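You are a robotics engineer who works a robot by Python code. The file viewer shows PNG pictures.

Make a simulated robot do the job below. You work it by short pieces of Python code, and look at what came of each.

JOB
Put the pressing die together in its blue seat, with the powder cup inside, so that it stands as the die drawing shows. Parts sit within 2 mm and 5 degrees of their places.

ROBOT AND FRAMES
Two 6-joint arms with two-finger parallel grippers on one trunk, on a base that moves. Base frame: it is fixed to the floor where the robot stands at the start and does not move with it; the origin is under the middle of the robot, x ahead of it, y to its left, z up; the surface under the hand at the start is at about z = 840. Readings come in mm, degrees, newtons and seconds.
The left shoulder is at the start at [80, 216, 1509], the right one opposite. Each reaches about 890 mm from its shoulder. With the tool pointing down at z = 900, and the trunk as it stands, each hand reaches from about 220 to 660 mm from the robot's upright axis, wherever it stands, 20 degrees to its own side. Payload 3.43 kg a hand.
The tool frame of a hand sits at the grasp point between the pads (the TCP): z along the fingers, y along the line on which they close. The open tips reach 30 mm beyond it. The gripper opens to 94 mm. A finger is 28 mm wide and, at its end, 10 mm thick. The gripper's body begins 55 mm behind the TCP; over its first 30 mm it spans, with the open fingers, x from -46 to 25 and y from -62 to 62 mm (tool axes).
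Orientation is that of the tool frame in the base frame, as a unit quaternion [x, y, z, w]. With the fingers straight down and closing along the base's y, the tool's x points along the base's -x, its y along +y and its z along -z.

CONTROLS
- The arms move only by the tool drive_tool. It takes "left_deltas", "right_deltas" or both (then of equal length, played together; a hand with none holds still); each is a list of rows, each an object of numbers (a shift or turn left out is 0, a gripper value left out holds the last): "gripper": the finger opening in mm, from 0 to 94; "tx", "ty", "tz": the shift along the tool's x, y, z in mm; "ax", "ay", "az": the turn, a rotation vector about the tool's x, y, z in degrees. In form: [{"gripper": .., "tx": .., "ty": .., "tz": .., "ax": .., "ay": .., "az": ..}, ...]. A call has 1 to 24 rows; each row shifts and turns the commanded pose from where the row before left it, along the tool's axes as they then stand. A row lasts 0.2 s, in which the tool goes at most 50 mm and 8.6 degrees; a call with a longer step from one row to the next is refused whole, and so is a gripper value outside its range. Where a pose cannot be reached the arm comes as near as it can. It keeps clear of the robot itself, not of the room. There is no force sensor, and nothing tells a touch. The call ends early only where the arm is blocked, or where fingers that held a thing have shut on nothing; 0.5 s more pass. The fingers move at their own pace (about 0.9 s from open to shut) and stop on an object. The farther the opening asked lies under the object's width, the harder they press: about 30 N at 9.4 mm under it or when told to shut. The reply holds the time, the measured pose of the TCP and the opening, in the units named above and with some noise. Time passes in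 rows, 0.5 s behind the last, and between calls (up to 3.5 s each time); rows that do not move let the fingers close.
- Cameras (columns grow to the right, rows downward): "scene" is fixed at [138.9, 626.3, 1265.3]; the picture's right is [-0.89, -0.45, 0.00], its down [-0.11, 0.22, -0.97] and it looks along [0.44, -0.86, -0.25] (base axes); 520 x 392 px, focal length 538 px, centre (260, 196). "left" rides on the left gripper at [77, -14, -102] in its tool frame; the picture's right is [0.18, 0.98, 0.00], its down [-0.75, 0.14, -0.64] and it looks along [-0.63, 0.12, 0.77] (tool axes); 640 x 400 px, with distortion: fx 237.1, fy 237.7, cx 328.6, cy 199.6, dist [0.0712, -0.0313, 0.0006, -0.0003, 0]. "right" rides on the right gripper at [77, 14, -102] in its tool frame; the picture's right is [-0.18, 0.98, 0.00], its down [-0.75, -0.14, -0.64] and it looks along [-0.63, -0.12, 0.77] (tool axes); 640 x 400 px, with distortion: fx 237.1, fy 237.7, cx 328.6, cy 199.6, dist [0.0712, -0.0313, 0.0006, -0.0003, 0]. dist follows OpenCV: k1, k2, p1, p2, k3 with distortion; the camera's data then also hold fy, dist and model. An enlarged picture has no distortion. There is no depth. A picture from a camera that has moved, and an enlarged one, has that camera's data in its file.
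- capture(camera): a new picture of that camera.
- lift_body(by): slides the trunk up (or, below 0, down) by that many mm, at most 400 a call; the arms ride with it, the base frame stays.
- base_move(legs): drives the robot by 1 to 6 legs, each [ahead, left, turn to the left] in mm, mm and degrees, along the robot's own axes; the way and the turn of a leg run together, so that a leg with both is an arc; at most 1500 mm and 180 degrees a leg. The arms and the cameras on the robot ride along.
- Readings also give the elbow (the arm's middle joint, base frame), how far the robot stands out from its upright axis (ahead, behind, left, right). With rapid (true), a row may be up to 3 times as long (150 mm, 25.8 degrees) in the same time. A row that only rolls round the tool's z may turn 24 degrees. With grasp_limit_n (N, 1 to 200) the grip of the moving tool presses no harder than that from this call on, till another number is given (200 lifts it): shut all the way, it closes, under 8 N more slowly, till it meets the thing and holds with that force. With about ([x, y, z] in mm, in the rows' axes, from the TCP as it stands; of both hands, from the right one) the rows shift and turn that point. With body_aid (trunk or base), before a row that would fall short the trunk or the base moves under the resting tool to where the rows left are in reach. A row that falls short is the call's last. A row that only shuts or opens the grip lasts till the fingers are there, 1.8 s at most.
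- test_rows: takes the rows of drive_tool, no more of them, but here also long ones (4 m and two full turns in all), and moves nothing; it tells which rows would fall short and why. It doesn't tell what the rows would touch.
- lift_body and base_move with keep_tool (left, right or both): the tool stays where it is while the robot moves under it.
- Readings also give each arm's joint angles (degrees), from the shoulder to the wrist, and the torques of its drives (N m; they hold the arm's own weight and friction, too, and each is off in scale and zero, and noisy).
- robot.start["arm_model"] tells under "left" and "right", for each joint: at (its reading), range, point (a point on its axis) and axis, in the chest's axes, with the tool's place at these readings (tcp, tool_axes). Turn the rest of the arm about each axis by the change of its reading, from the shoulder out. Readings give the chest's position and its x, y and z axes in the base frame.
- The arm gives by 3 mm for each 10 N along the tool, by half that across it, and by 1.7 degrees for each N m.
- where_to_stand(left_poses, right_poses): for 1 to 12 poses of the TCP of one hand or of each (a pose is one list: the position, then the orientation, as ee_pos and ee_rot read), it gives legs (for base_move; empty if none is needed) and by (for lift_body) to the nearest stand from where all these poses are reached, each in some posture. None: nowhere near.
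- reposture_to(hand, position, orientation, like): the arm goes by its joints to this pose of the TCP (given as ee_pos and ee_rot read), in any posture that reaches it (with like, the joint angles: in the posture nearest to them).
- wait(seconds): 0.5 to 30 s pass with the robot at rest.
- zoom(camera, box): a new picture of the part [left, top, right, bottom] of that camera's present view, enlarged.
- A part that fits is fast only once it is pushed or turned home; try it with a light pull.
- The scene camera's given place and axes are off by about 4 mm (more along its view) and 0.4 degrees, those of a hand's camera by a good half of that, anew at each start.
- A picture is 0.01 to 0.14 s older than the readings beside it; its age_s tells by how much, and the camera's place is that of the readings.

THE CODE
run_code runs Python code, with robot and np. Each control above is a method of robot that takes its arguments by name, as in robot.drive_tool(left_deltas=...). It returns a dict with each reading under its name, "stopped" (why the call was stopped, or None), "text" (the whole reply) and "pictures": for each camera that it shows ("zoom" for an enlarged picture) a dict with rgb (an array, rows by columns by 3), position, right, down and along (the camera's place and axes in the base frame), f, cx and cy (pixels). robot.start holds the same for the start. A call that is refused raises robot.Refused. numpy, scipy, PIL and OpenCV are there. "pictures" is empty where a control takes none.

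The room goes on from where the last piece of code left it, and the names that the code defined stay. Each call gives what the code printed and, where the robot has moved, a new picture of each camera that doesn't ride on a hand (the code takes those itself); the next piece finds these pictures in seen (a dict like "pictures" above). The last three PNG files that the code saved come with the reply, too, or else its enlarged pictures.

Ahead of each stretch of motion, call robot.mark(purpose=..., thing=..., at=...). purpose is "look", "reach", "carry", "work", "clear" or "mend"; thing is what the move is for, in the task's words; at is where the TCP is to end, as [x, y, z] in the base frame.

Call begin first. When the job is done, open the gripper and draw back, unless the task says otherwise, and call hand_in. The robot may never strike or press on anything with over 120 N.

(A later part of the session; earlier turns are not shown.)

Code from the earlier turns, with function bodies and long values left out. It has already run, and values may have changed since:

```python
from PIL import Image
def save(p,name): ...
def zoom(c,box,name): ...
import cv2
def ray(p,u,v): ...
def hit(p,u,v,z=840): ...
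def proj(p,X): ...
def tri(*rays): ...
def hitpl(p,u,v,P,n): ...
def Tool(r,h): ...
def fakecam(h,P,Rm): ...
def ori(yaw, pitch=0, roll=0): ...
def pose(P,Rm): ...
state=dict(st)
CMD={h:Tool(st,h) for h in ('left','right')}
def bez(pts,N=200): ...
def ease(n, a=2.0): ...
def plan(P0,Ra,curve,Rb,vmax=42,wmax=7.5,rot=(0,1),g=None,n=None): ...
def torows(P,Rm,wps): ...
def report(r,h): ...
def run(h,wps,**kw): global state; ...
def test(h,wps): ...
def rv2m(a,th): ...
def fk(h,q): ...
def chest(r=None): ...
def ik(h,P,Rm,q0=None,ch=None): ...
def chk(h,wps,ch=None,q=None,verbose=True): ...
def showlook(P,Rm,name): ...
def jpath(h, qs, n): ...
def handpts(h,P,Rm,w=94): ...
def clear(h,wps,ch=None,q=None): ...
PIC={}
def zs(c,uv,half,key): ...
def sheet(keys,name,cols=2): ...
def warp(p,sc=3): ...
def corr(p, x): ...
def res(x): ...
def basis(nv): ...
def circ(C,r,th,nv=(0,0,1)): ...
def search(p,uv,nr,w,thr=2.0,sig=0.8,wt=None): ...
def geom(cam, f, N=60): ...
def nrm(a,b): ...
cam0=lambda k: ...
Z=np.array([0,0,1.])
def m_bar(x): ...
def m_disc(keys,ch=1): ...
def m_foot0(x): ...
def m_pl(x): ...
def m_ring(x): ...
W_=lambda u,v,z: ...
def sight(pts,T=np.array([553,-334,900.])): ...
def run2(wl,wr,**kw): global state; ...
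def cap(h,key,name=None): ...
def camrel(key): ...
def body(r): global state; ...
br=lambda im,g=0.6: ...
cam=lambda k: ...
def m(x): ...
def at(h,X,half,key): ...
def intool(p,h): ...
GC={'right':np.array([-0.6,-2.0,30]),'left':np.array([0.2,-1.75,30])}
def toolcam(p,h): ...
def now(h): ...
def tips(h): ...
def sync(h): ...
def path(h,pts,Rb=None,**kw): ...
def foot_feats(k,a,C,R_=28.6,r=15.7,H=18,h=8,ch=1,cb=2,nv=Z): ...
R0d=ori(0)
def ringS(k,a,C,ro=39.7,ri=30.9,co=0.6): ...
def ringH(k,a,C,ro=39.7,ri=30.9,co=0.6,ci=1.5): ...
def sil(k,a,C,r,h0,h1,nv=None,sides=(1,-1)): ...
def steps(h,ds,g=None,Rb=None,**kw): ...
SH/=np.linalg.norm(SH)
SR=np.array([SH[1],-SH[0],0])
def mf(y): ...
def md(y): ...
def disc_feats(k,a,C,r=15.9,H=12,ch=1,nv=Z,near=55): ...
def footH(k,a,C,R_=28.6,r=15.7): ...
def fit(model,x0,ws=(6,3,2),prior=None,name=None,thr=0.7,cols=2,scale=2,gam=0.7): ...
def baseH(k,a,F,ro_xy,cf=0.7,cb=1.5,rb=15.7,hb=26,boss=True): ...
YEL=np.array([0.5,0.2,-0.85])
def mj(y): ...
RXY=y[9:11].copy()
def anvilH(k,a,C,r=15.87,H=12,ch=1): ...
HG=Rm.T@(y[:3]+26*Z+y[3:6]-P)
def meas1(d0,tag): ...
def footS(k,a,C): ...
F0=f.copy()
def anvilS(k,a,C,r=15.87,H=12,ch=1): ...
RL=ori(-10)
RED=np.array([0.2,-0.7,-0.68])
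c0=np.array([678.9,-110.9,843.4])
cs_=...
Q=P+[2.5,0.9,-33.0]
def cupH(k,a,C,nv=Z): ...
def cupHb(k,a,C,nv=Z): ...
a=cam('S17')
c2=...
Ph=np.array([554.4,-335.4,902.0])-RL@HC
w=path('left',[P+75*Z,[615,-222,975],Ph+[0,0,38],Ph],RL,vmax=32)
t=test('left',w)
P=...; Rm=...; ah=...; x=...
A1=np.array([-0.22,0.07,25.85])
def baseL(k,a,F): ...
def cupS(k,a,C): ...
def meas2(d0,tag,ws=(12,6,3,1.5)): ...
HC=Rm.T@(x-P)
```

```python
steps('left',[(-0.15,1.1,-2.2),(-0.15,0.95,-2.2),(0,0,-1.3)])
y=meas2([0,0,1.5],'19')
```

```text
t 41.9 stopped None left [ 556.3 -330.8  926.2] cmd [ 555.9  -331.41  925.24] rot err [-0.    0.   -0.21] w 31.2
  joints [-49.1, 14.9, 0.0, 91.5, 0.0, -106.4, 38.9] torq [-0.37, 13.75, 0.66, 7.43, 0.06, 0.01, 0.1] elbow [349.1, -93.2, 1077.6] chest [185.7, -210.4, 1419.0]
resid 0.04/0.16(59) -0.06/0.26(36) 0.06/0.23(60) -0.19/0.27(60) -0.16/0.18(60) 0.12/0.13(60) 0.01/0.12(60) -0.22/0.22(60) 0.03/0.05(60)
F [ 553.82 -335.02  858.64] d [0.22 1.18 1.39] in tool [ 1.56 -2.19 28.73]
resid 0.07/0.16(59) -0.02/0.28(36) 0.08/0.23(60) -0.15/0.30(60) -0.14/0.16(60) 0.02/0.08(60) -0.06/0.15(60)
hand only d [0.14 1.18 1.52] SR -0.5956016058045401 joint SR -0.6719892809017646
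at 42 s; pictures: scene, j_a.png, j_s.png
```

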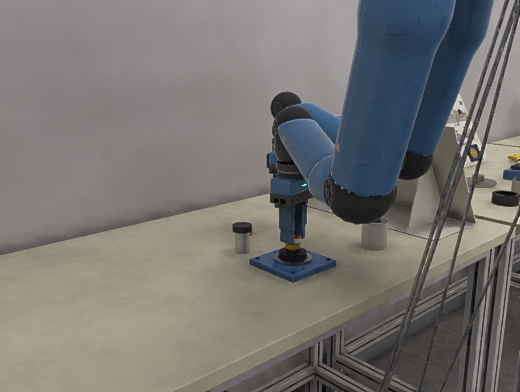

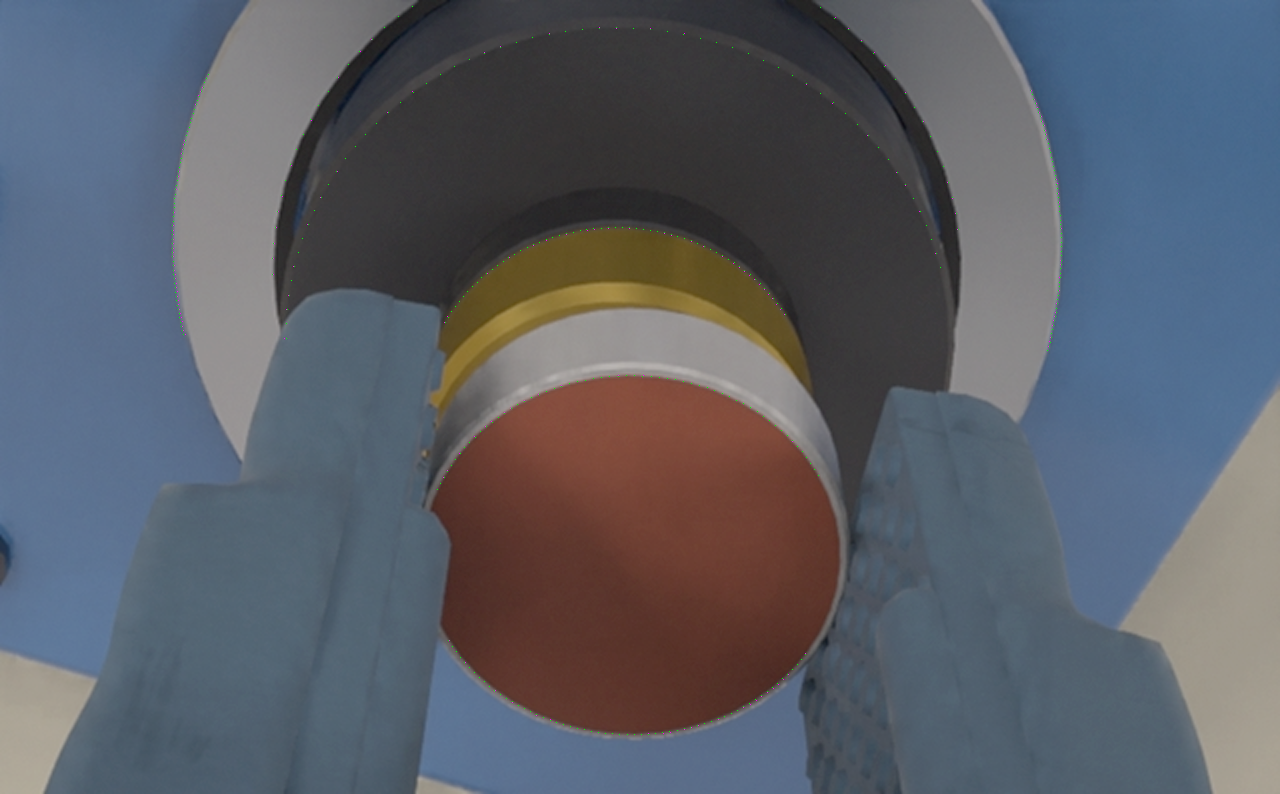

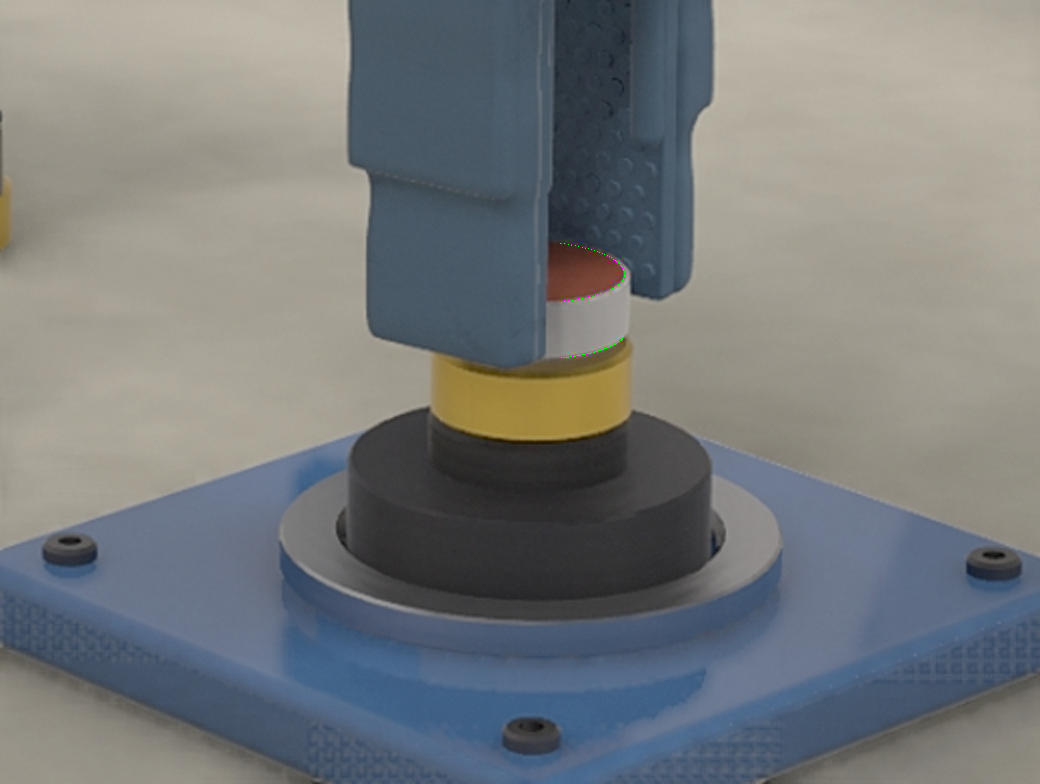

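```python
steps('left',[(-0.2,-0.75,-0.7)])
y=meas2([0,0.2,0.7],'20',ws=(8,4,2,1.5))
```

```text
t 42.4 stopped None left [ 555.3 -333.5  926.6] cmd [ 555.7  -332.16  924.54] rot err [-0.    0.   -0.21] w 31.2
  joints [-49.3, 15.0, 0.0, 91.2, 0.0, -106.3, 39.0] torq [-0.74, 13.7, 0.56, 7.37, 0.03, -0.05, 0.17] elbow [351.3, -92.9, 1076.5] chest [185.8, -210.3, 1419.0]
resid 0.00/0.18(58) -0.07/0.21(36) 0.13/0.23(60) -0.08/0.25(60) -0.18/0.18(60) 0.10/0.12(60) -0.02/0.13(60) -0.27/0.29(60) 0.03/0.09(60)
F [ 553.65 -334.85  859.3 ] d [ 0.27 -0.11  1.04] in tool [ 1.64 -2.21 28.63]
resid 0.04/0.20(58) -0.07/0.24(36) 0.12/0.23(60) -0.09/0.26(60) -0.14/0.14(60) 0.02/0.08(60) -0.05/0.14(60)
hand only d [ 0.23 -0.11  1.08] SR -0.16513293800234466 joint SR -0.20764552082387333
at 42 s; pictures: scene, j_a.png, j_s.png
```

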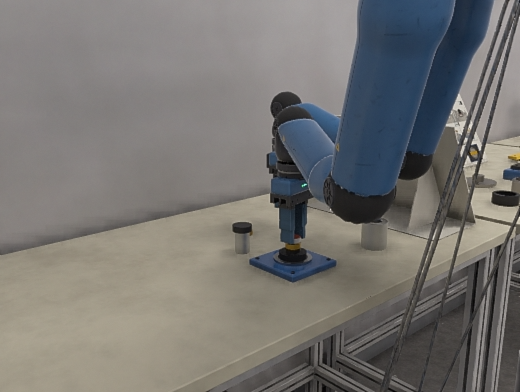

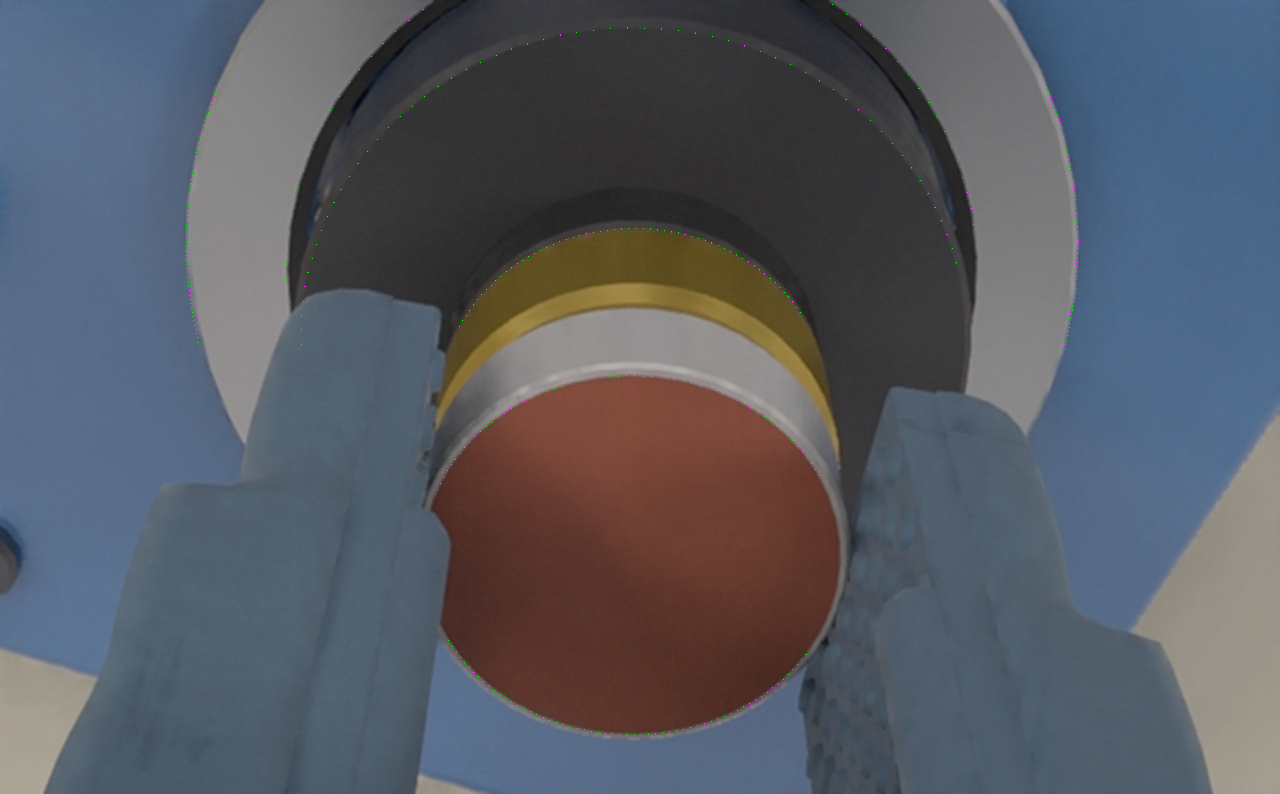

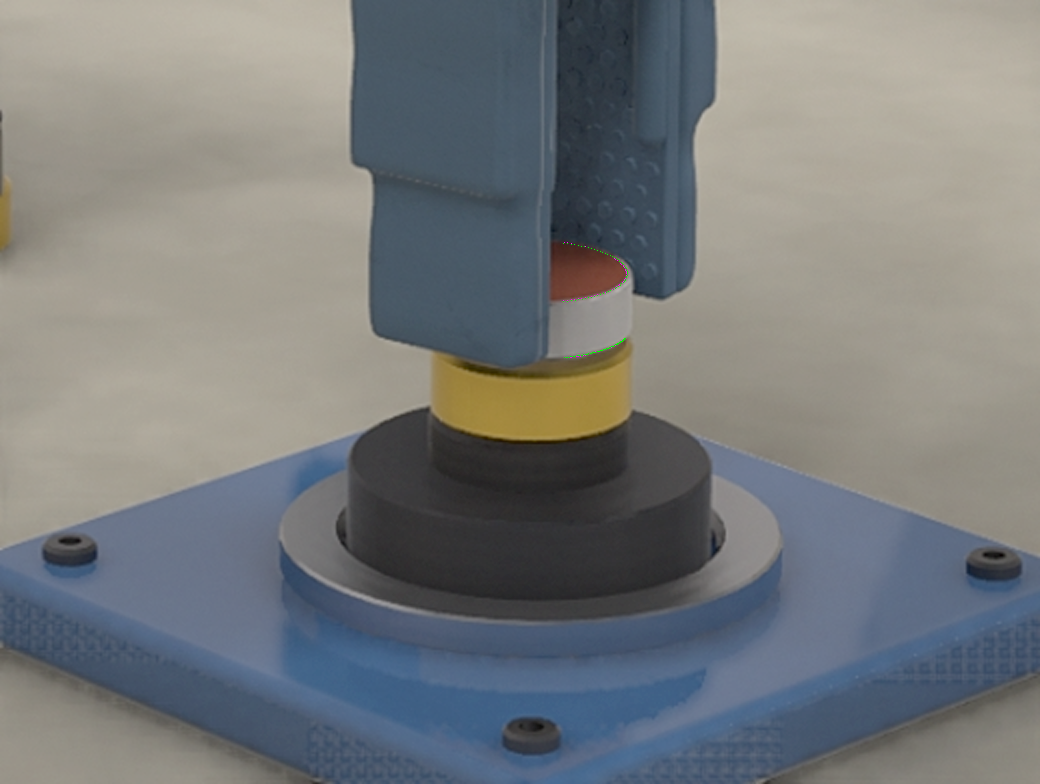

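```python
steps('left',[(-0.2,0.12,-1.4)])
y=meas2([0,0,0],'21',ws=(8,4,2,1.5))
```

```text
t 43.1 stopped None left [ 554.2 -332.   924.4] cmd [ 555.5  -332.04  923.14] rot err [-0.    0.   -0.21] w 31.2
  joints [-49.2, 14.9, 0.0, 91.2, 0.0, -106.1, 39.0] torq [-0.63, 13.48, 0.61, 7.32, 0.03, 0.04, 0.11] elbow [349.4, -94.2, 1076.5] chest [185.8, -210.3, 1419.0]
resid 0.04/0.16(58) 0.10/0.32(38) 0.16/0.30(60) -0.05/0.27(60) -0.22/0.22(60) -0.02/0.06(60) -0.13/0.18(60) -0.12/0.22(60) -0.03/0.08(60)
F [ 553.73 -334.55  858.31] d [ 0.06  0.33 -0.24] in tool [ 1.63 -2.21 28.6 ]
resid 0.07/0.18(58) 0.07/0.31(38) 0.07/0.27(60) -0.15/0.30(60) -0.15/0.15(60) 0.01/0.07(60) -0.04/0.13(60)
hand only d [ 0.13  0.32 -0.44] SR -0.24609166380835573 joint SR -0.18108375659572296
at 43 s; pictures: scene, j_a.png, j_s.png
```

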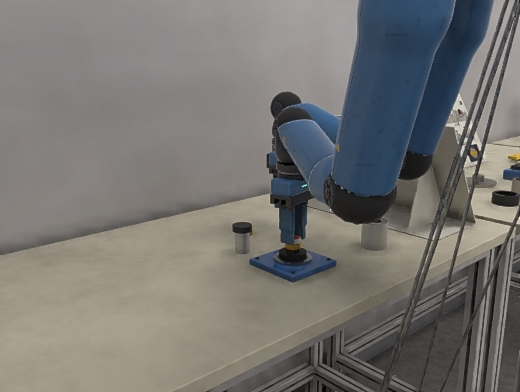

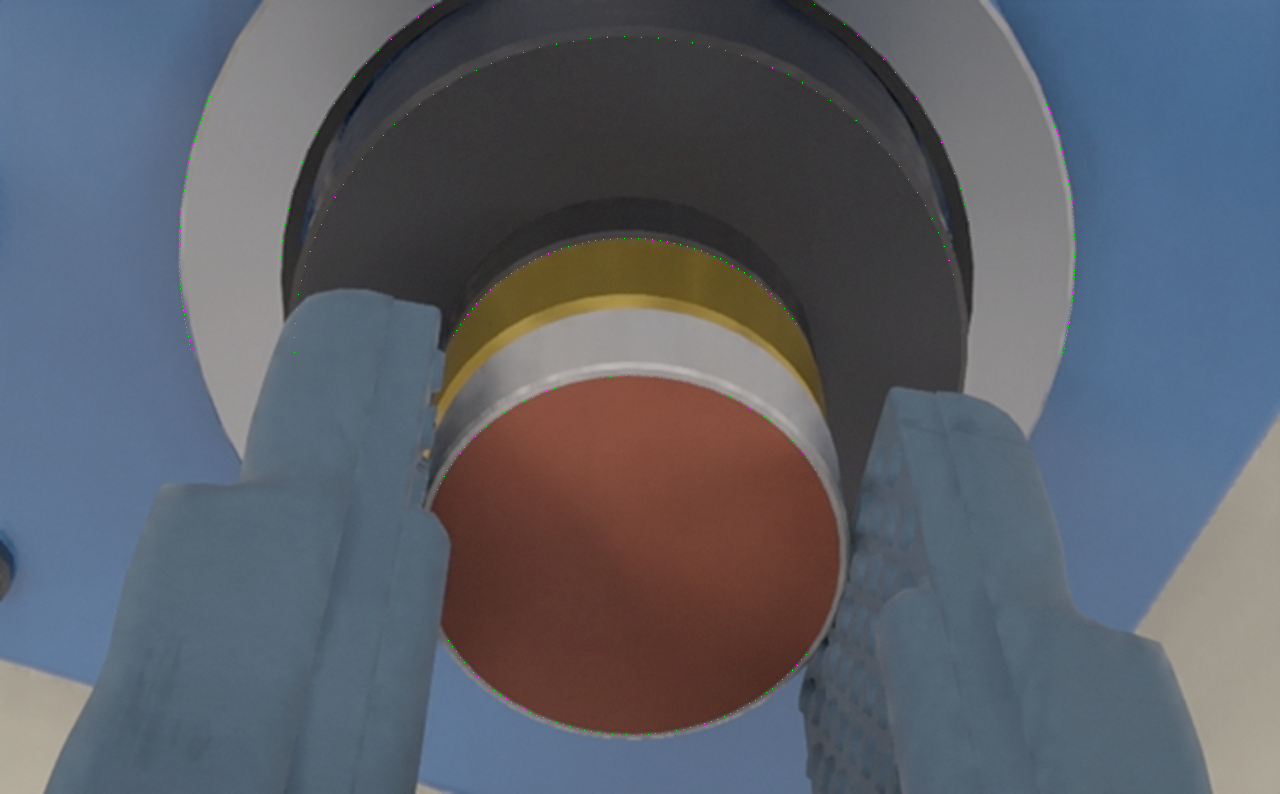

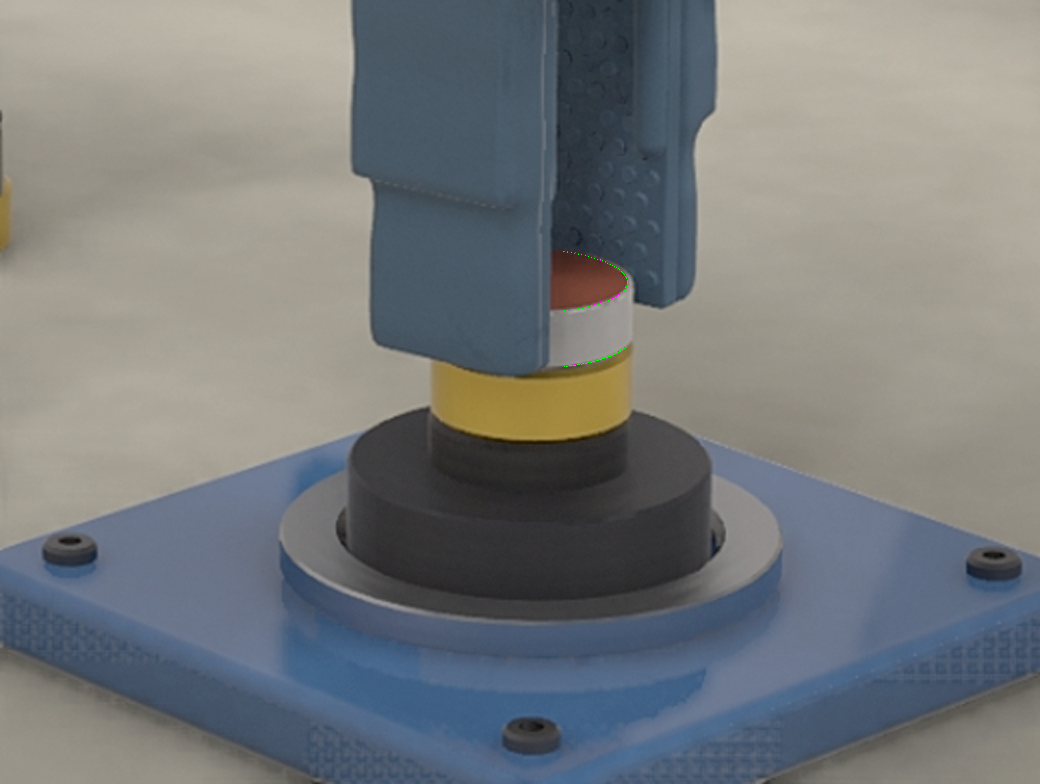

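```python
robot.mark(purpose='clear',thing='powder cup',at=[585,-100,942])
steps('left',[(0,0,0)],g=56)
y=meas2([0,0.3,-0.2],'22',ws=(8,4,2,1.5));DC=y[3:].copy()
P=CMD['left'][0]
wL=[(P+9*Z,RL,None)]+plan(P+9*Z,RL,bez([P+9*Z,P+38*Z,P+[3,40,38],[585,-100,942]]),RL,n=9)
G2=np.array([737.5,-469,841.5]);Pp=G2+32*Z-R0d@GC['right']
wR=path('right',[Pp+38*Z,Pp],R0d,n=7);wR=[(*CMD['right'],None)]*(len(wL)-len(wR))+wR
clear('left',wL)
t=robot.test_rows(left_deltas=torows(*CMD['left'],wL),right_deltas=torows(*CMD['right'],wR));print(t['text'])
if 'every row' in t['text'] and np.linalg.norm(DC[:2])<0.7:
    robot.mark(purpose='reach',thing='anvil',at=[737,-467,874])
    run2(wL,wR)
    cap('left','L23','left.png');at('right',G2+6*Z,54,'R23_g');zs('scene',(292,246),40,'S23')
    a=cam('R23_g')
    x=fit(lambda x:anvilH('a',a,x)[::3],G2,ws=(14,6,3));x=fit(lambda x:anvilH('a',a,x),x,ws=(3,1.5),name='c')
    P,Rm=now('right');print(x,'in tool',Rm.T@(x-P))
    Image.fromarray(br(cv2.resize(PIC['S23']['rgb'],None,fx=2,fy=2,interpolation=cv2.INTER_CUBIC))).save('z1.png')
```

```text
t 44.0 stopped None left [ 554.4 -332.1  924. ] cmd [ 555.5  -332.04  923.14] rot err [-0.    0.   -0.21] w 55.9
  joints [-49.2, 14.9, 0.0, 91.1, 0.0, -106.0, 38.9] torq [-0.6, 12.95, 0.5, 7.82, 0.02, -0.06, 0.15] elbow [349.4, -94.2, 1076.5] chest [185.8, -210.4, 1419.0]
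resid 0.04/0.18(60) 0.16/0.31(37) 0.27/0.33(60) 0.17/0.22(41) -0.31/0.31(60) -0.12/0.12(60) -0.28/0.28(60) -0.30/0.30(60) -0.17/0.17(60)
F [ 553.75 -334.61  858.37] d [ 0.21  0.29 -0.44] in tool [ 1.73 -2.14 28.42]
resid 0.07/0.15(60) 0.07/0.31(37) 0.02/0.28(60) -0.12/0.25(41) -0.13/0.13(60) -0.00/0.05(60) 0.00/0.05(60)
hand only d [ 0.43  0.3  -1.02] SR -0.5175616108736278 joint SR -0.30859353483995444
[ 555. -332.  932.] [ -49.   15.   92.    0. -107.   39.] e0.0 m8 hand 348 arm 398 elb [ 351.  -94. 1079.] low 902
[ 556. -330.  941.] [ -49.   15.   93.    0. -109.   39.] e0.0 m6 hand 347 arm 400 elb [ 351.  -94. 1079.] low 911
[ 558. -308.  953.] [ -47.   13.   98.   -0. -112.   37.] e0.0 m3 hand 366 arm 423 elb [ 347.  -83. 1075.] low 923
[ 562. -274.  955.] [ -43.   10.  103.   -0. -113.   33.] e0.0 m2 hand 400 arm 457 elb [ 339.  -64. 1069.] low 925
[ 566. -239.  954.] [ -39.    7.  107.   -0. -114.   29.] e0.0 m1 hand 434 arm 491 elb [ 329.  -46. 1064.] low 924
[ 571. -204.  952.] [ -34.    5.  110.   -0. -114.   24.] e0.0 m1 hand 468 arm 525 elb [ 319.  -32. 1061.] low 922
[ 576. -169.  949.] [ -29.    2.  112.   -0. -114.   19.] e0.0 m1 hand 502 arm 558 elb [ 310.  -19. 1058.] low 919
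[ 580. -135.  945.] [ -24.    0.  113.   -0. -114.   14.] e0.0 m1 hand 536 arm 592 elb [ 301.  -10. 1057.] low 915
[ 584. -109.  943.] [ -20.   -1.  114.   -0. -113.   10.] e0.0 m2 hand 561 arm 615 elb [ 295.   -5. 1056.] low 913
[ 585. -100.  942.] [ -18.   -1.  114.   -0. -113.    8.] e0.0 m2 hand 570 arm 621 elb [ 294.   -4. 1056.] low 912
every row is in reach
t 46.5 stopped None left [586.2 -99.2 944.7] cmd [ 585. -100.  942.] rot err [-0.11  0.01 -0.21] w 55.9
  joints [-17.9, -0.9, 0.0, 114.6, 0.1, -113.7, 7.7] torq [-0.47, 8.55, 0.5, 7.2, -0.05, 0.04, 0.13] elbow [293.0, -6.8, 1053.0] chest [185.7, -210.4, 1419.0]
t 46.5 stopped None right [ 736.6 -467.2  904. ] cmd [ 736.9 -467.   903.5] rot err [0.   0.11 0.23] w 53.8
  joints [4.9, 19.2, 0.0, 80.9, -0.1, -100.3, -5.3] torq [-0.34, 14.82, 0.41, 6.84, 0.01, 0.04, 0.05] elbow [417.2, -441.6, 1091.8] chest [185.7, -210.4, 1419.0]
resid -0.01/0.06(60) 0.03/0.21(60)
resid -0.19/0.19(60) 0.11/0.12(60) 0.09/0.13(55) 0.05/0.15(60)
[ 738.9  -469.19  842.14] in tool [-1.85 -1.52 61.88]
at 46 s; pictures: scene, left.png, c_a.png, z1.png
```

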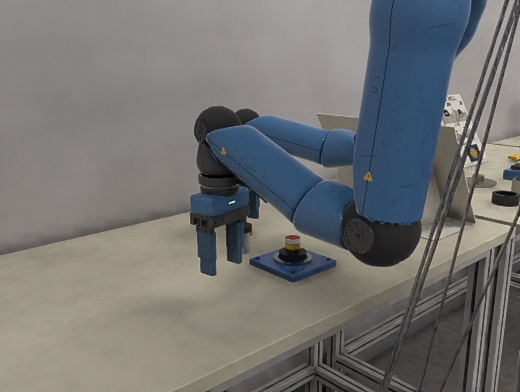

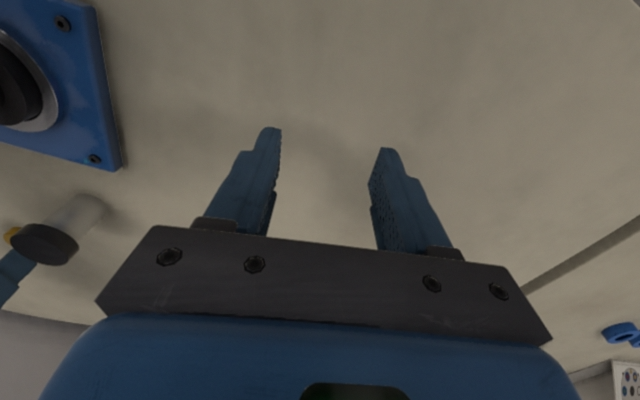

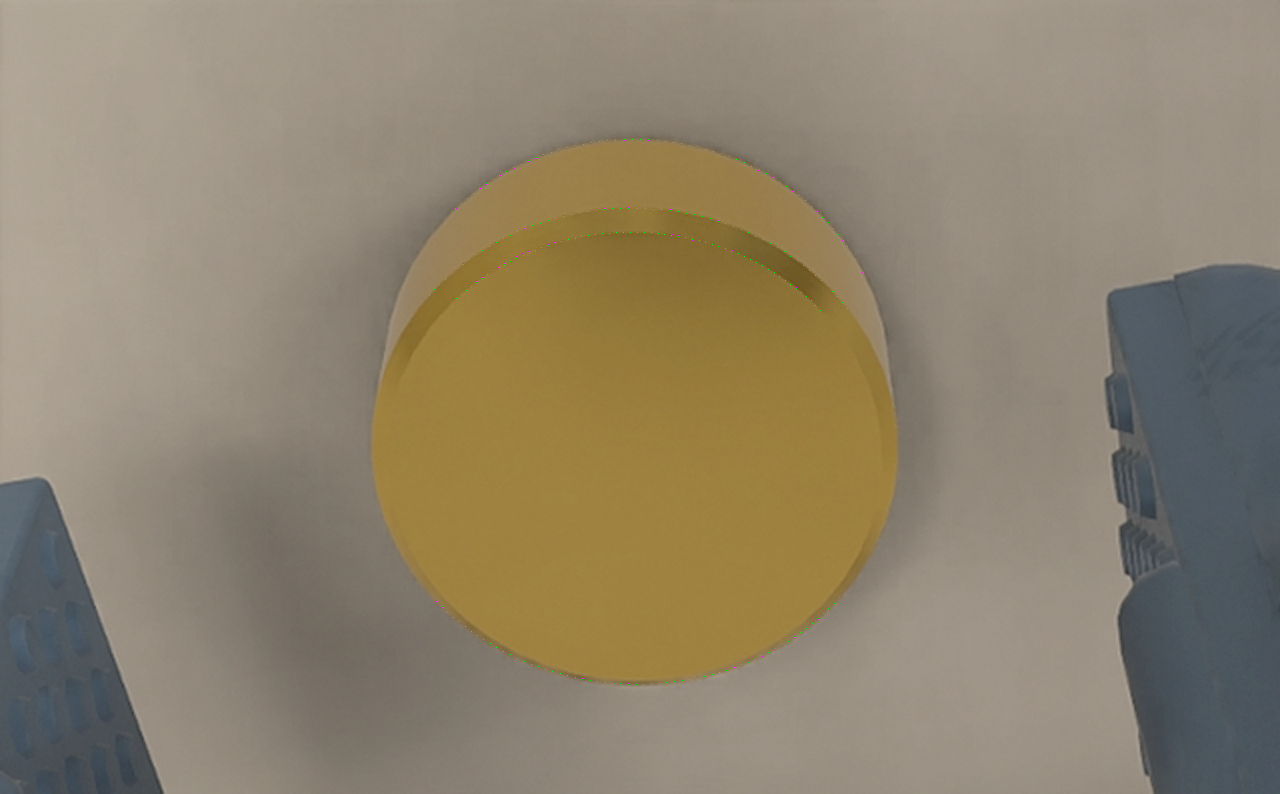

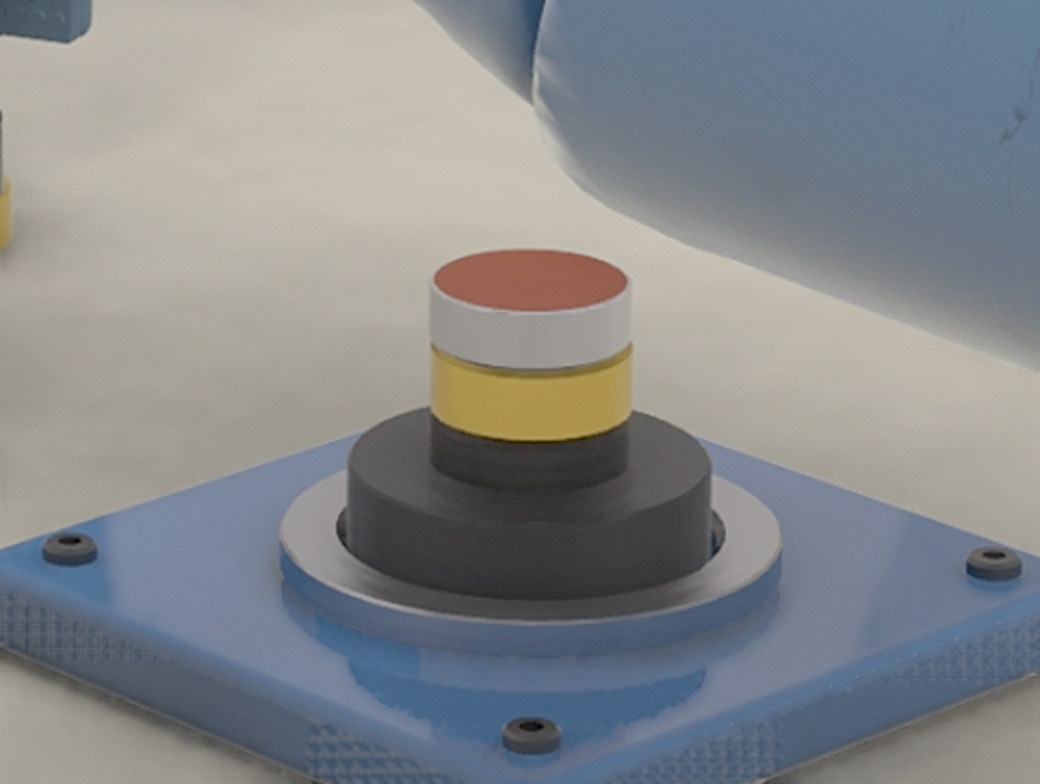

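```python
P,Rm=CMD['right'];Q=P+[0.5,0.2,-28.6]
w=path('right',[Q+15*Z,Q],vmax=12,g=(54,46))
run('right',w+[(Q,Rm,0)],grasp_limit_n=15)
P,Rm=now('right');at('right',P+Rm@[-0.6,-2,26],54,'R24_g');a=cam('R24_g')
x=fit(lambda x:anvilH('a',a,x)[::3],P+Rm@HG,ws=(14,6,3));x=fit(lambda x:anvilH('a',a,x),x,ws=(3,1.5),name='c');HG=Rm.T@(x-P);print('in tool',HG)
if 29<state['right_width']<33:
    Ph=np.array([555.9,-333.8,909.5])-R0d@HG
    robot.mark(purpose='carry',thing='anvil',at=[float(a) for a in Ph-6*Z])
    cmd_old=dict(CMD);r=robot.lift_body(by=88);state=r
    for h in CMD: CMD[h]=(cmd_old[h][0]+88*Z,cmd_old[h][1])
    report(r,'right');print(now('right')[0])
    P=CMD['right'][0]
    w=path('right',[[640,-420,975],Ph+[0,0,35],Ph],R0d,vmax=36)
    clear('right',w);t=test('right',w)
```

```text
t 49.0 stopped None right [ 736.9 -468.8  875.4] cmd [ 737.4 -466.8  874.9] rot err [0.   0.34 0.23] w 31.2
  joints [4.9, 19.3, 0.0, 75.9, -0.1, -95.5, -5.2] torq [-0.92, 15.96, 0.41, 7.29, -0.09, 0.03, 0.02] elbow [417.2, -441.6, 1091.8] chest [186.0, -210.3, 1419.0]
resid -0.04/0.14(60) -0.00/0.20(60)
resid -0.14/0.15(60) 0.15/0.15(60) -0.01/0.11(60) 0.00/0.15(60)
in tool [-0.42 -1.71 34.03]
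t 50.6 stopped None right [ 736.4 -468.7  961.5] cmd [ 737.4 -466.8  962.9] rot err [0.   0.34 0.23] w 31.2
  joints [5.0, 19.3, 0.0, 75.8, -0.1, -95.4, -5.3] torq [0.07, 15.69, 0.66, 7.16, -0.04, -0.19, 0.02] elbow [421.0, -442.1, 1180.7] chest [185.4, -209.8, 1506.1]
[ 736.98 -468.6   962.34]
[ 730. -463.  964.] [  5.  18.  78.  -0. -96.  -5.] e0.0 m19 hand 283 arm 256 elb [ 411. -437. 1173.] low 934
[ 707. -451.  966.] [  3.  14.  84.  -0. -98.  -3.] e0.0 m17 hand 286 arm 251 elb [ 388. -432. 1164.] low 936
[ 679. -433.  969.] [   1.    9.   91.   -0. -100.   -1.] e0.0 m15 hand 291 arm 245 elb [ 360. -427. 1154.] low 939
[ 651. -414.  971.] [  -2.    5.   97.   -0. -102.    2.] e0.0 m13 hand 299 arm 242 elb [ 332. -423. 1148.] low 941
[ 624. -393.  971.] [  -5.    1.  102.   -0. -102.    5.] e0.0 m13 hand 308 arm 241 elb [ 307. -421. 1144.] low 941
[ 598. -371.  970.] [  -9.   -3.  105.   -0. -102.    9.] e0.0 m13 hand 319 arm 240 elb [ 284. -422. 1142.] low 940
[ 573. -349.  964.] [ -14.   -6.  108.   -0. -102.   14.] e0.0 m13 hand 332 arm 238 elb [ 263. -426. 1142.] low 934
[ 557. -334.  952.] [-17.  -8. 107.  -0. -99.  17.] e0.0 m16 hand 344 arm 237 elb [ 252. -429. 1142.] low 922
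[ 555. -332.  944.] [-18.  -8. 106.  -0. -98.  18.] e0.0 m17 hand 348 arm 236 elb [ 251. -430. 1142.] low 914
9 rows
every row is in reach
at 51 s; pictures: scene, c_a.png
```

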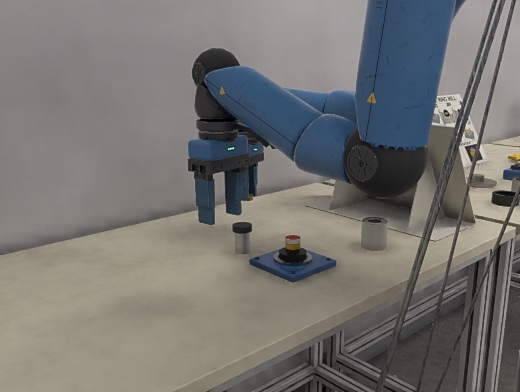

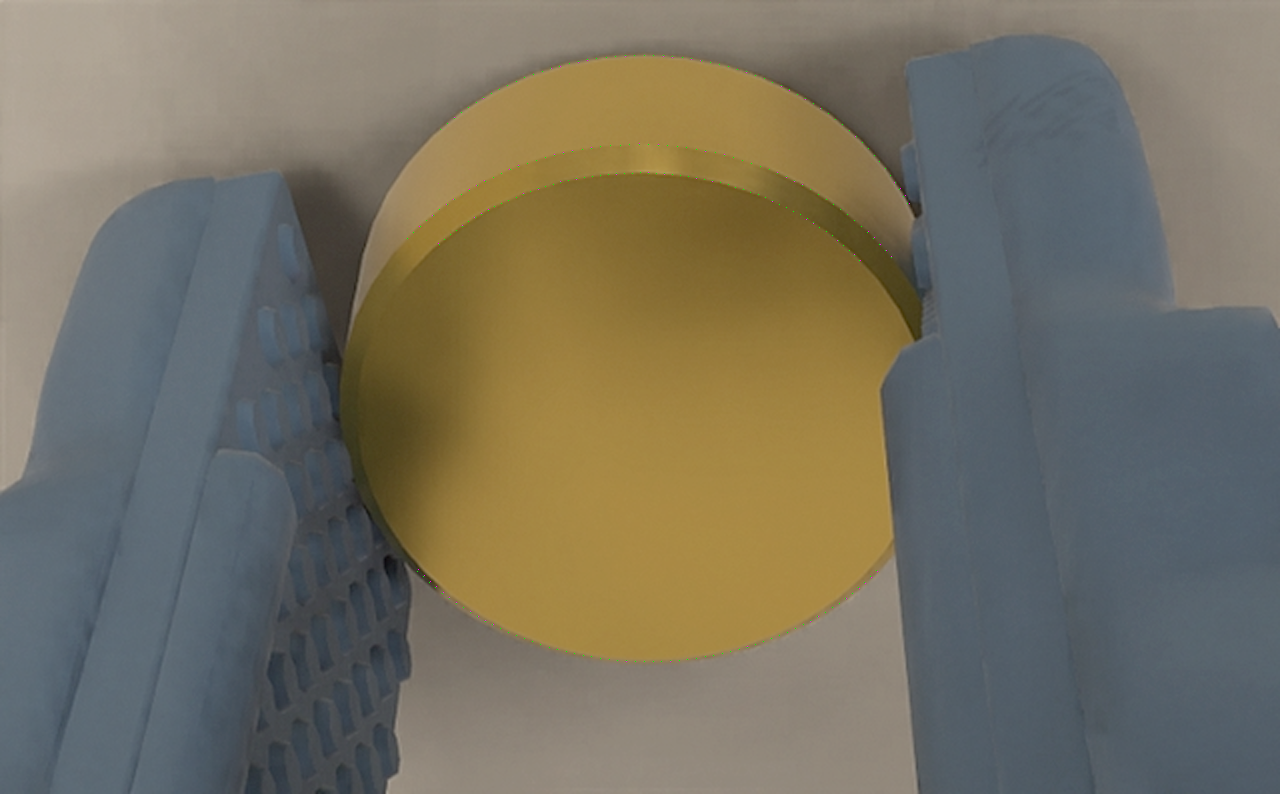

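```python
run('right',w)
CU=np.array([0.15,0.3,37.6])
def baseR(k,a,F,cup=True):
    Cr=F+np.array([RXY[0],RXY[1],5.7])
    return [(k,a,('c',F+18*Z,28.05,(-90,80)),-1),(k,a,('c',Cr,30.86,(-95,85)),-1),(k,a,('c',Cr-0.5*Z,39.7,(-100,-70)),[1,0,0]),(k,a,('c',Cr-0.5*Z,39.7,(70,100)),[1,0,0]),(k,a,('c',F+A1+Z,15.87,(-60,55)),YEL)]
def meas3(d0,tag,ws=(12,6,3,1.5)):
    P,Rm=now('right');at('right',P+Rm@[3,-2,46],88,'R'+tag);zs('scene',(292,244),40,'S'+tag)
    ah=cam('R'+tag);as_=cam('S'+tag);d0=np.array(d0,float);h=47.6*Z
    C=fit(lambda x:anvilH('a',ah,x),P+Rm@HG,ws=(3,1.5))
    F=fit(lambda x:baseR('a',ah,x),C-h-d0,ws=ws)
    def mj(y): return baseR('a',ah,y[:3])+anvilH('a',ah,y[:3]+h+y[3:6])+anvilS('s',as_,F0+h+y[3:6])
    y=fit(mj,[*F,*(C-F-h)],ws=(4,2,1.5),name='j');print('hand only',C-F-h,'F',y[:3],'d',y[3:],'in tool',Rm.T@(y[:3]+h+y[3:6]-P))
    return y
y=meas3([0,-0.8,5.5],'25')
```

```text
t 52.9 stopped None right [ 552.4 -333.9  942. ] cmd [ 555.48 -332.09  943.53] rot err [-0.11  0.11  0.23] w 31.2
  joints [-18.0, -8.5, 0.0, 106.2, -0.2, -97.8, 17.6] torq [0.04, 6.51, 0.44, 6.69, 0.09, 0.0, -0.04] elbow [248.0, -432.0, 1142.9] chest [185.6, -209.9, 1506.2]
resid 0.04/0.34(25) 0.04/0.10(60) -0.03/0.08(60) 0.02/0.17(60)
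resid 0.09/0.14(57) 0.01/0.17(52) -0.06/0.11(60) -0.00/0.15(60) -0.17/0.17(60)
resid 0.12/0.15(57) 0.07/0.15(52) 0.01/0.08(60) 0.11/0.23(60) -0.19/0.19(60) -0.09/0.44(25) -0.01/0.07(60) -0.10/0.10(60) -0.16/0.16(60) -0.06/0.06(20) 0.39/0.44(60) 0.16/0.16(60)
hand only [-2.2  -1.09  6.04] F [ 555.62 -334.2   854.66] d [-2.37 -1.06  6.4 ] in tool [-0.13 -1.63 33.41]
at 53 s; pictures: scene, j_a.png, j_s.png
```

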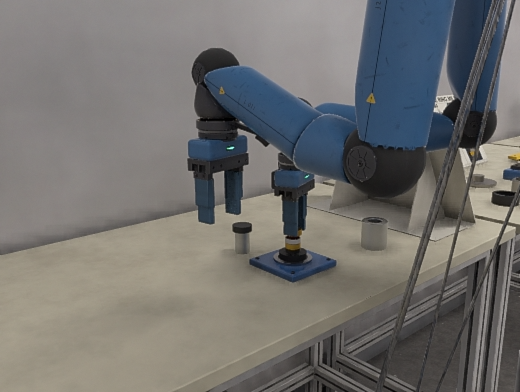

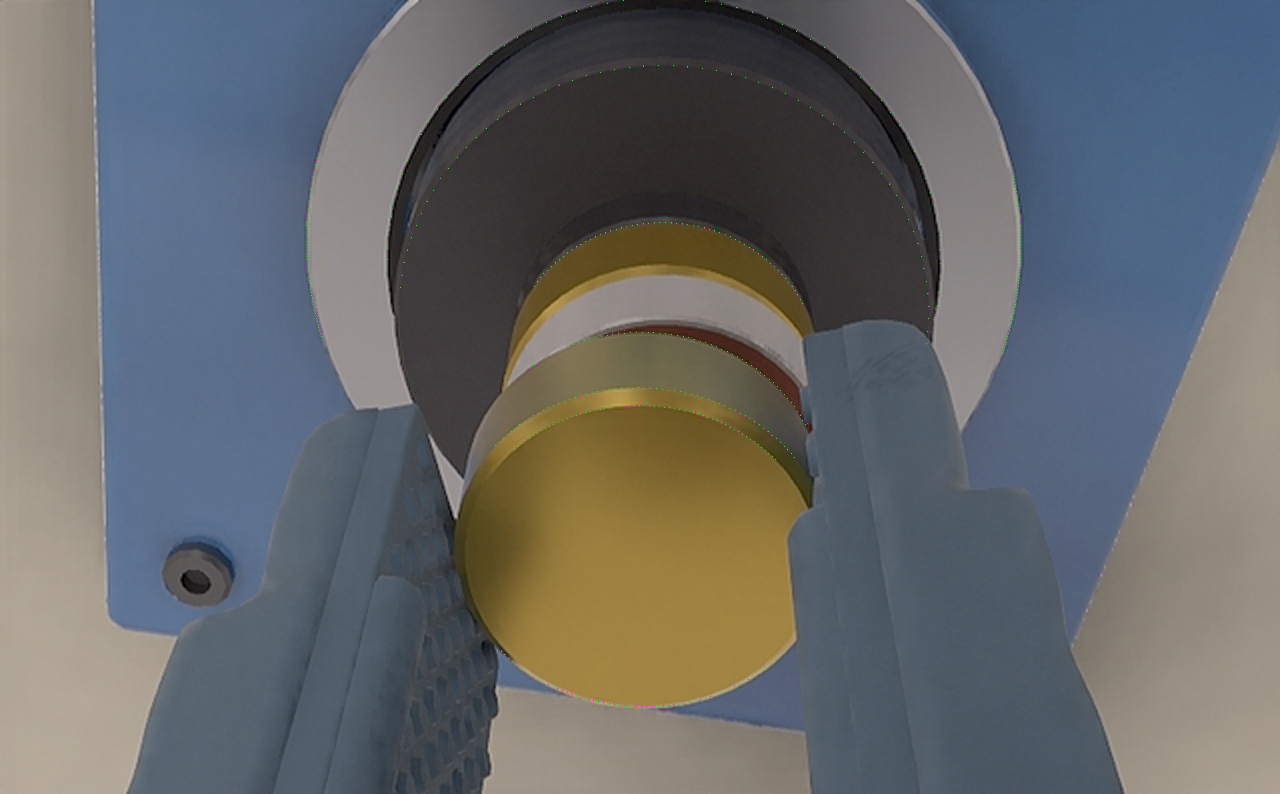

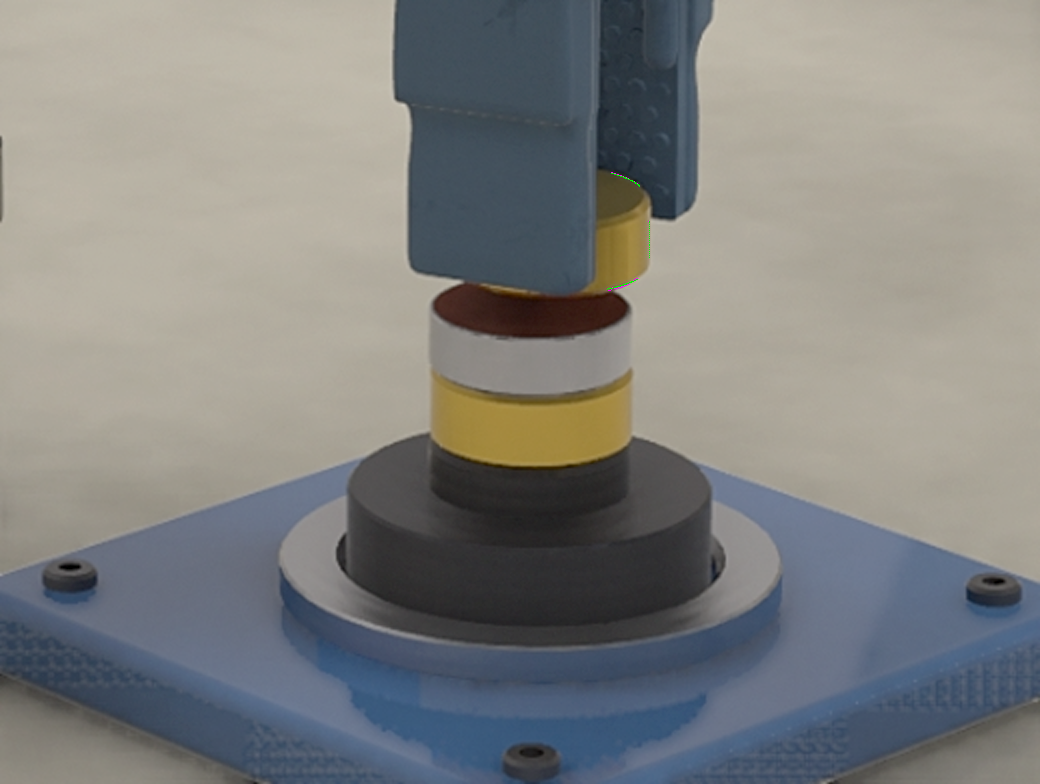

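```python
HG=np.array([-0.2,-1.65,33.6])
def anvilH(k,a,C,r=15.87,H=12,ch=1):
    return [(k,a,('c',C+ch*Z,r,(-60,45))),(k,a,('c',C+(H-ch)*Z,r,(-50,50))),(k,a,('c',C+H*Z,r-ch,(-45,45))),(k,a,('c',C+(H-ch)*Z,r,(130,235)),YEL)]
steps('right',[(1.1,0.5,-2.1),(0.9,0.4,-2.1),(0,0,-1.1)])
y=meas3([0,0.1,1.2],'26',ws=(8,4,2,1.5))
```

```text
t 53.7 stopped None right [ 555.2 -333.2  937. ] cmd [ 557.48 -331.19  938.23] rot err [-0.11  0.11  0.23] w 31.2
  joints [-18.0, -8.1, 0.0, 104.8, -0.2, -96.8, 17.7] torq [0.1, 5.84, 1.01, 6.78, 0.05, 0.03, -0.03] elbow [250.3, -431.6, 1140.6] chest [185.3, -209.7, 1506.2]
resid -0.24/0.26(60) 0.15/0.15(60) 0.09/0.10(60) 0.03/0.05(60)
resid 0.13/0.14(58) -0.05/0.13(47) 0.01/0.14(60) 0.00/0.17(60) -0.12/0.12(60)
resid 0.17/0.17(58) -0.02/0.15(47) -0.01/0.14(60) 0.01/0.18(60) -0.07/0.07(60) -0.30/0.32(60) 0.08/0.09(60) 0.02/0.07(60) -0.03/0.05(60) 0.10/0.10(20) 0.20/0.20(60) 0.14/0.14(60)
hand only [ 0.62 -0.12  0.86] F [ 555.49 -334.44  855.55] d [ 0.54 -0.12  0.96] in tool [-0.11 -1.66 33.42]
at 54 s; pictures: scene, j_a.png, j_s.png
```

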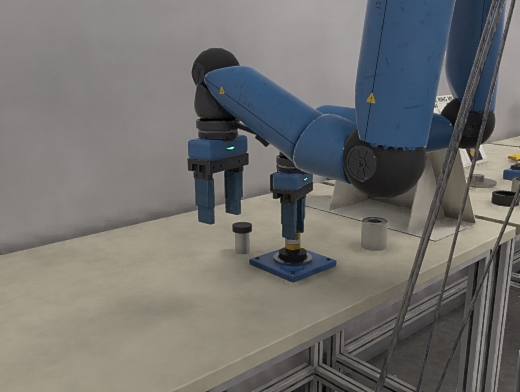

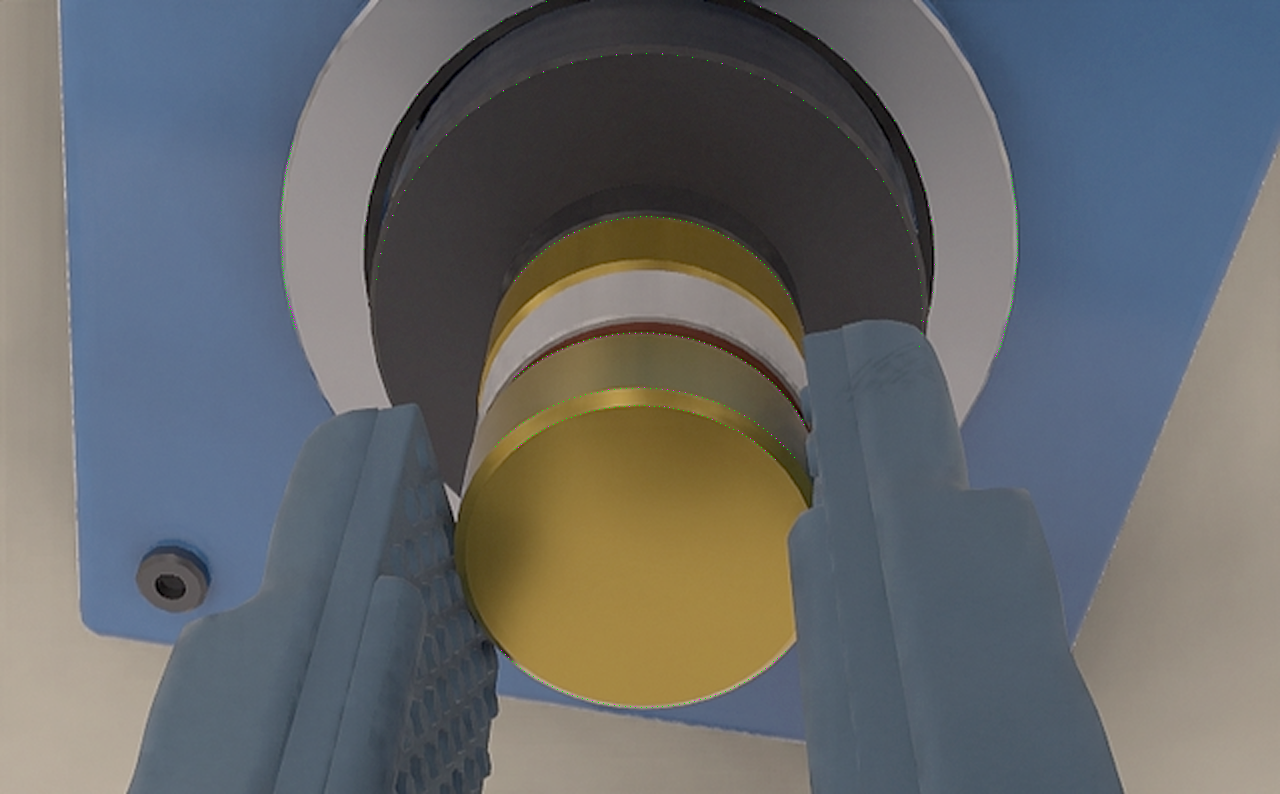

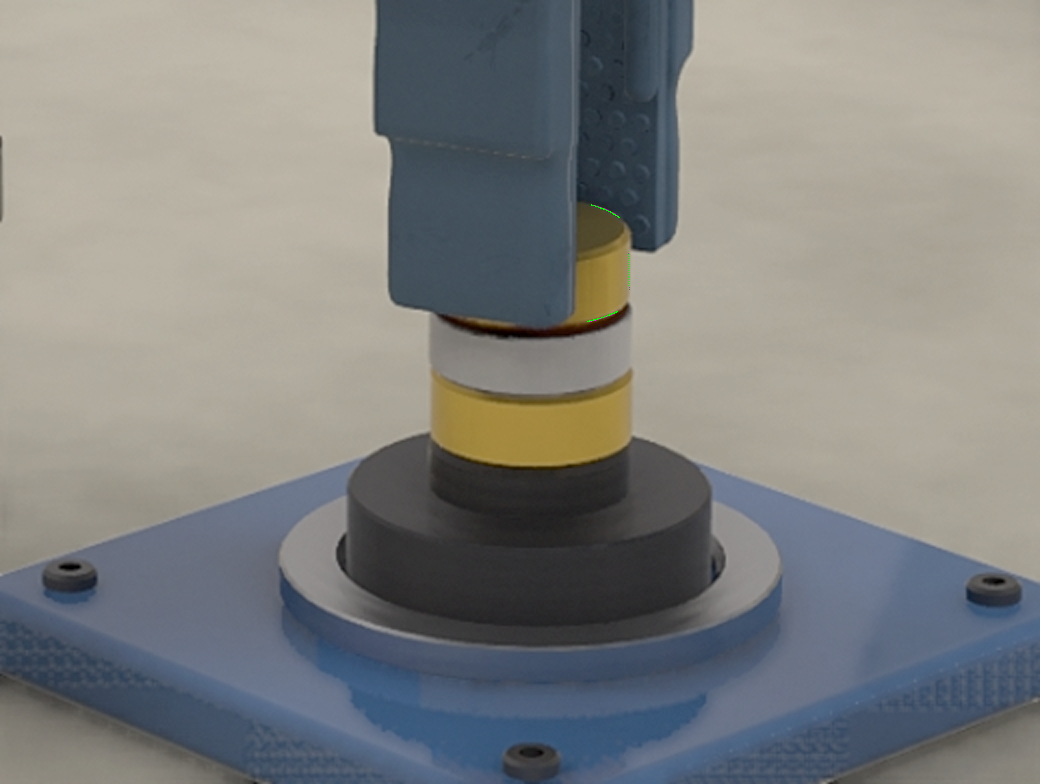

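```python
steps('right',[(-0.3,0.12,-0.5),(0,0,-0.9)])
y=meas3([0,0.1,0],'27',ws=(8,4,2,1.5))
```

```text
t 54.5 stopped None right [ 556.2 -332.2  936.2] cmd [ 557.18 -331.07  936.83] rot err [-0.11  0.11  0.23] w 31.2
  joints [-18.0, -8.0, 0.0, 104.5, -0.2, -96.7, 17.7] torq [0.39, 6.63, 0.87, 7.2, 0.01, 0.07, -0.06] elbow [254.1, -429.7, 1143.0] chest [185.3, -209.7, 1506.2]
resid -0.18/0.18(60) 0.15/0.16(60) 0.06/0.08(60) 0.04/0.05(60)
resid 0.13/0.13(57) -0.02/0.14(45) -0.01/0.09(60) -0.02/0.18(60) -0.12/0.12(60)
resid 0.12/0.13(57) -0.00/0.12(45) 0.03/0.08(60) 0.06/0.20(60) -0.16/0.16(60) -0.21/0.21(60) 0.13/0.14(60) 0.06/0.08(60) -0.04/0.07(60) -0.10/0.10(20) -0.02/0.04(60) 0.02/0.04(60)
hand only [ 1.36 -0.01  0.  ] F [ 555.14 -333.19  855.79] d [ 1.3  -0.    0.17] in tool [-0.15 -1.67 33.44]
at 54 s; pictures: scene, j_a.png, j_s.png
```

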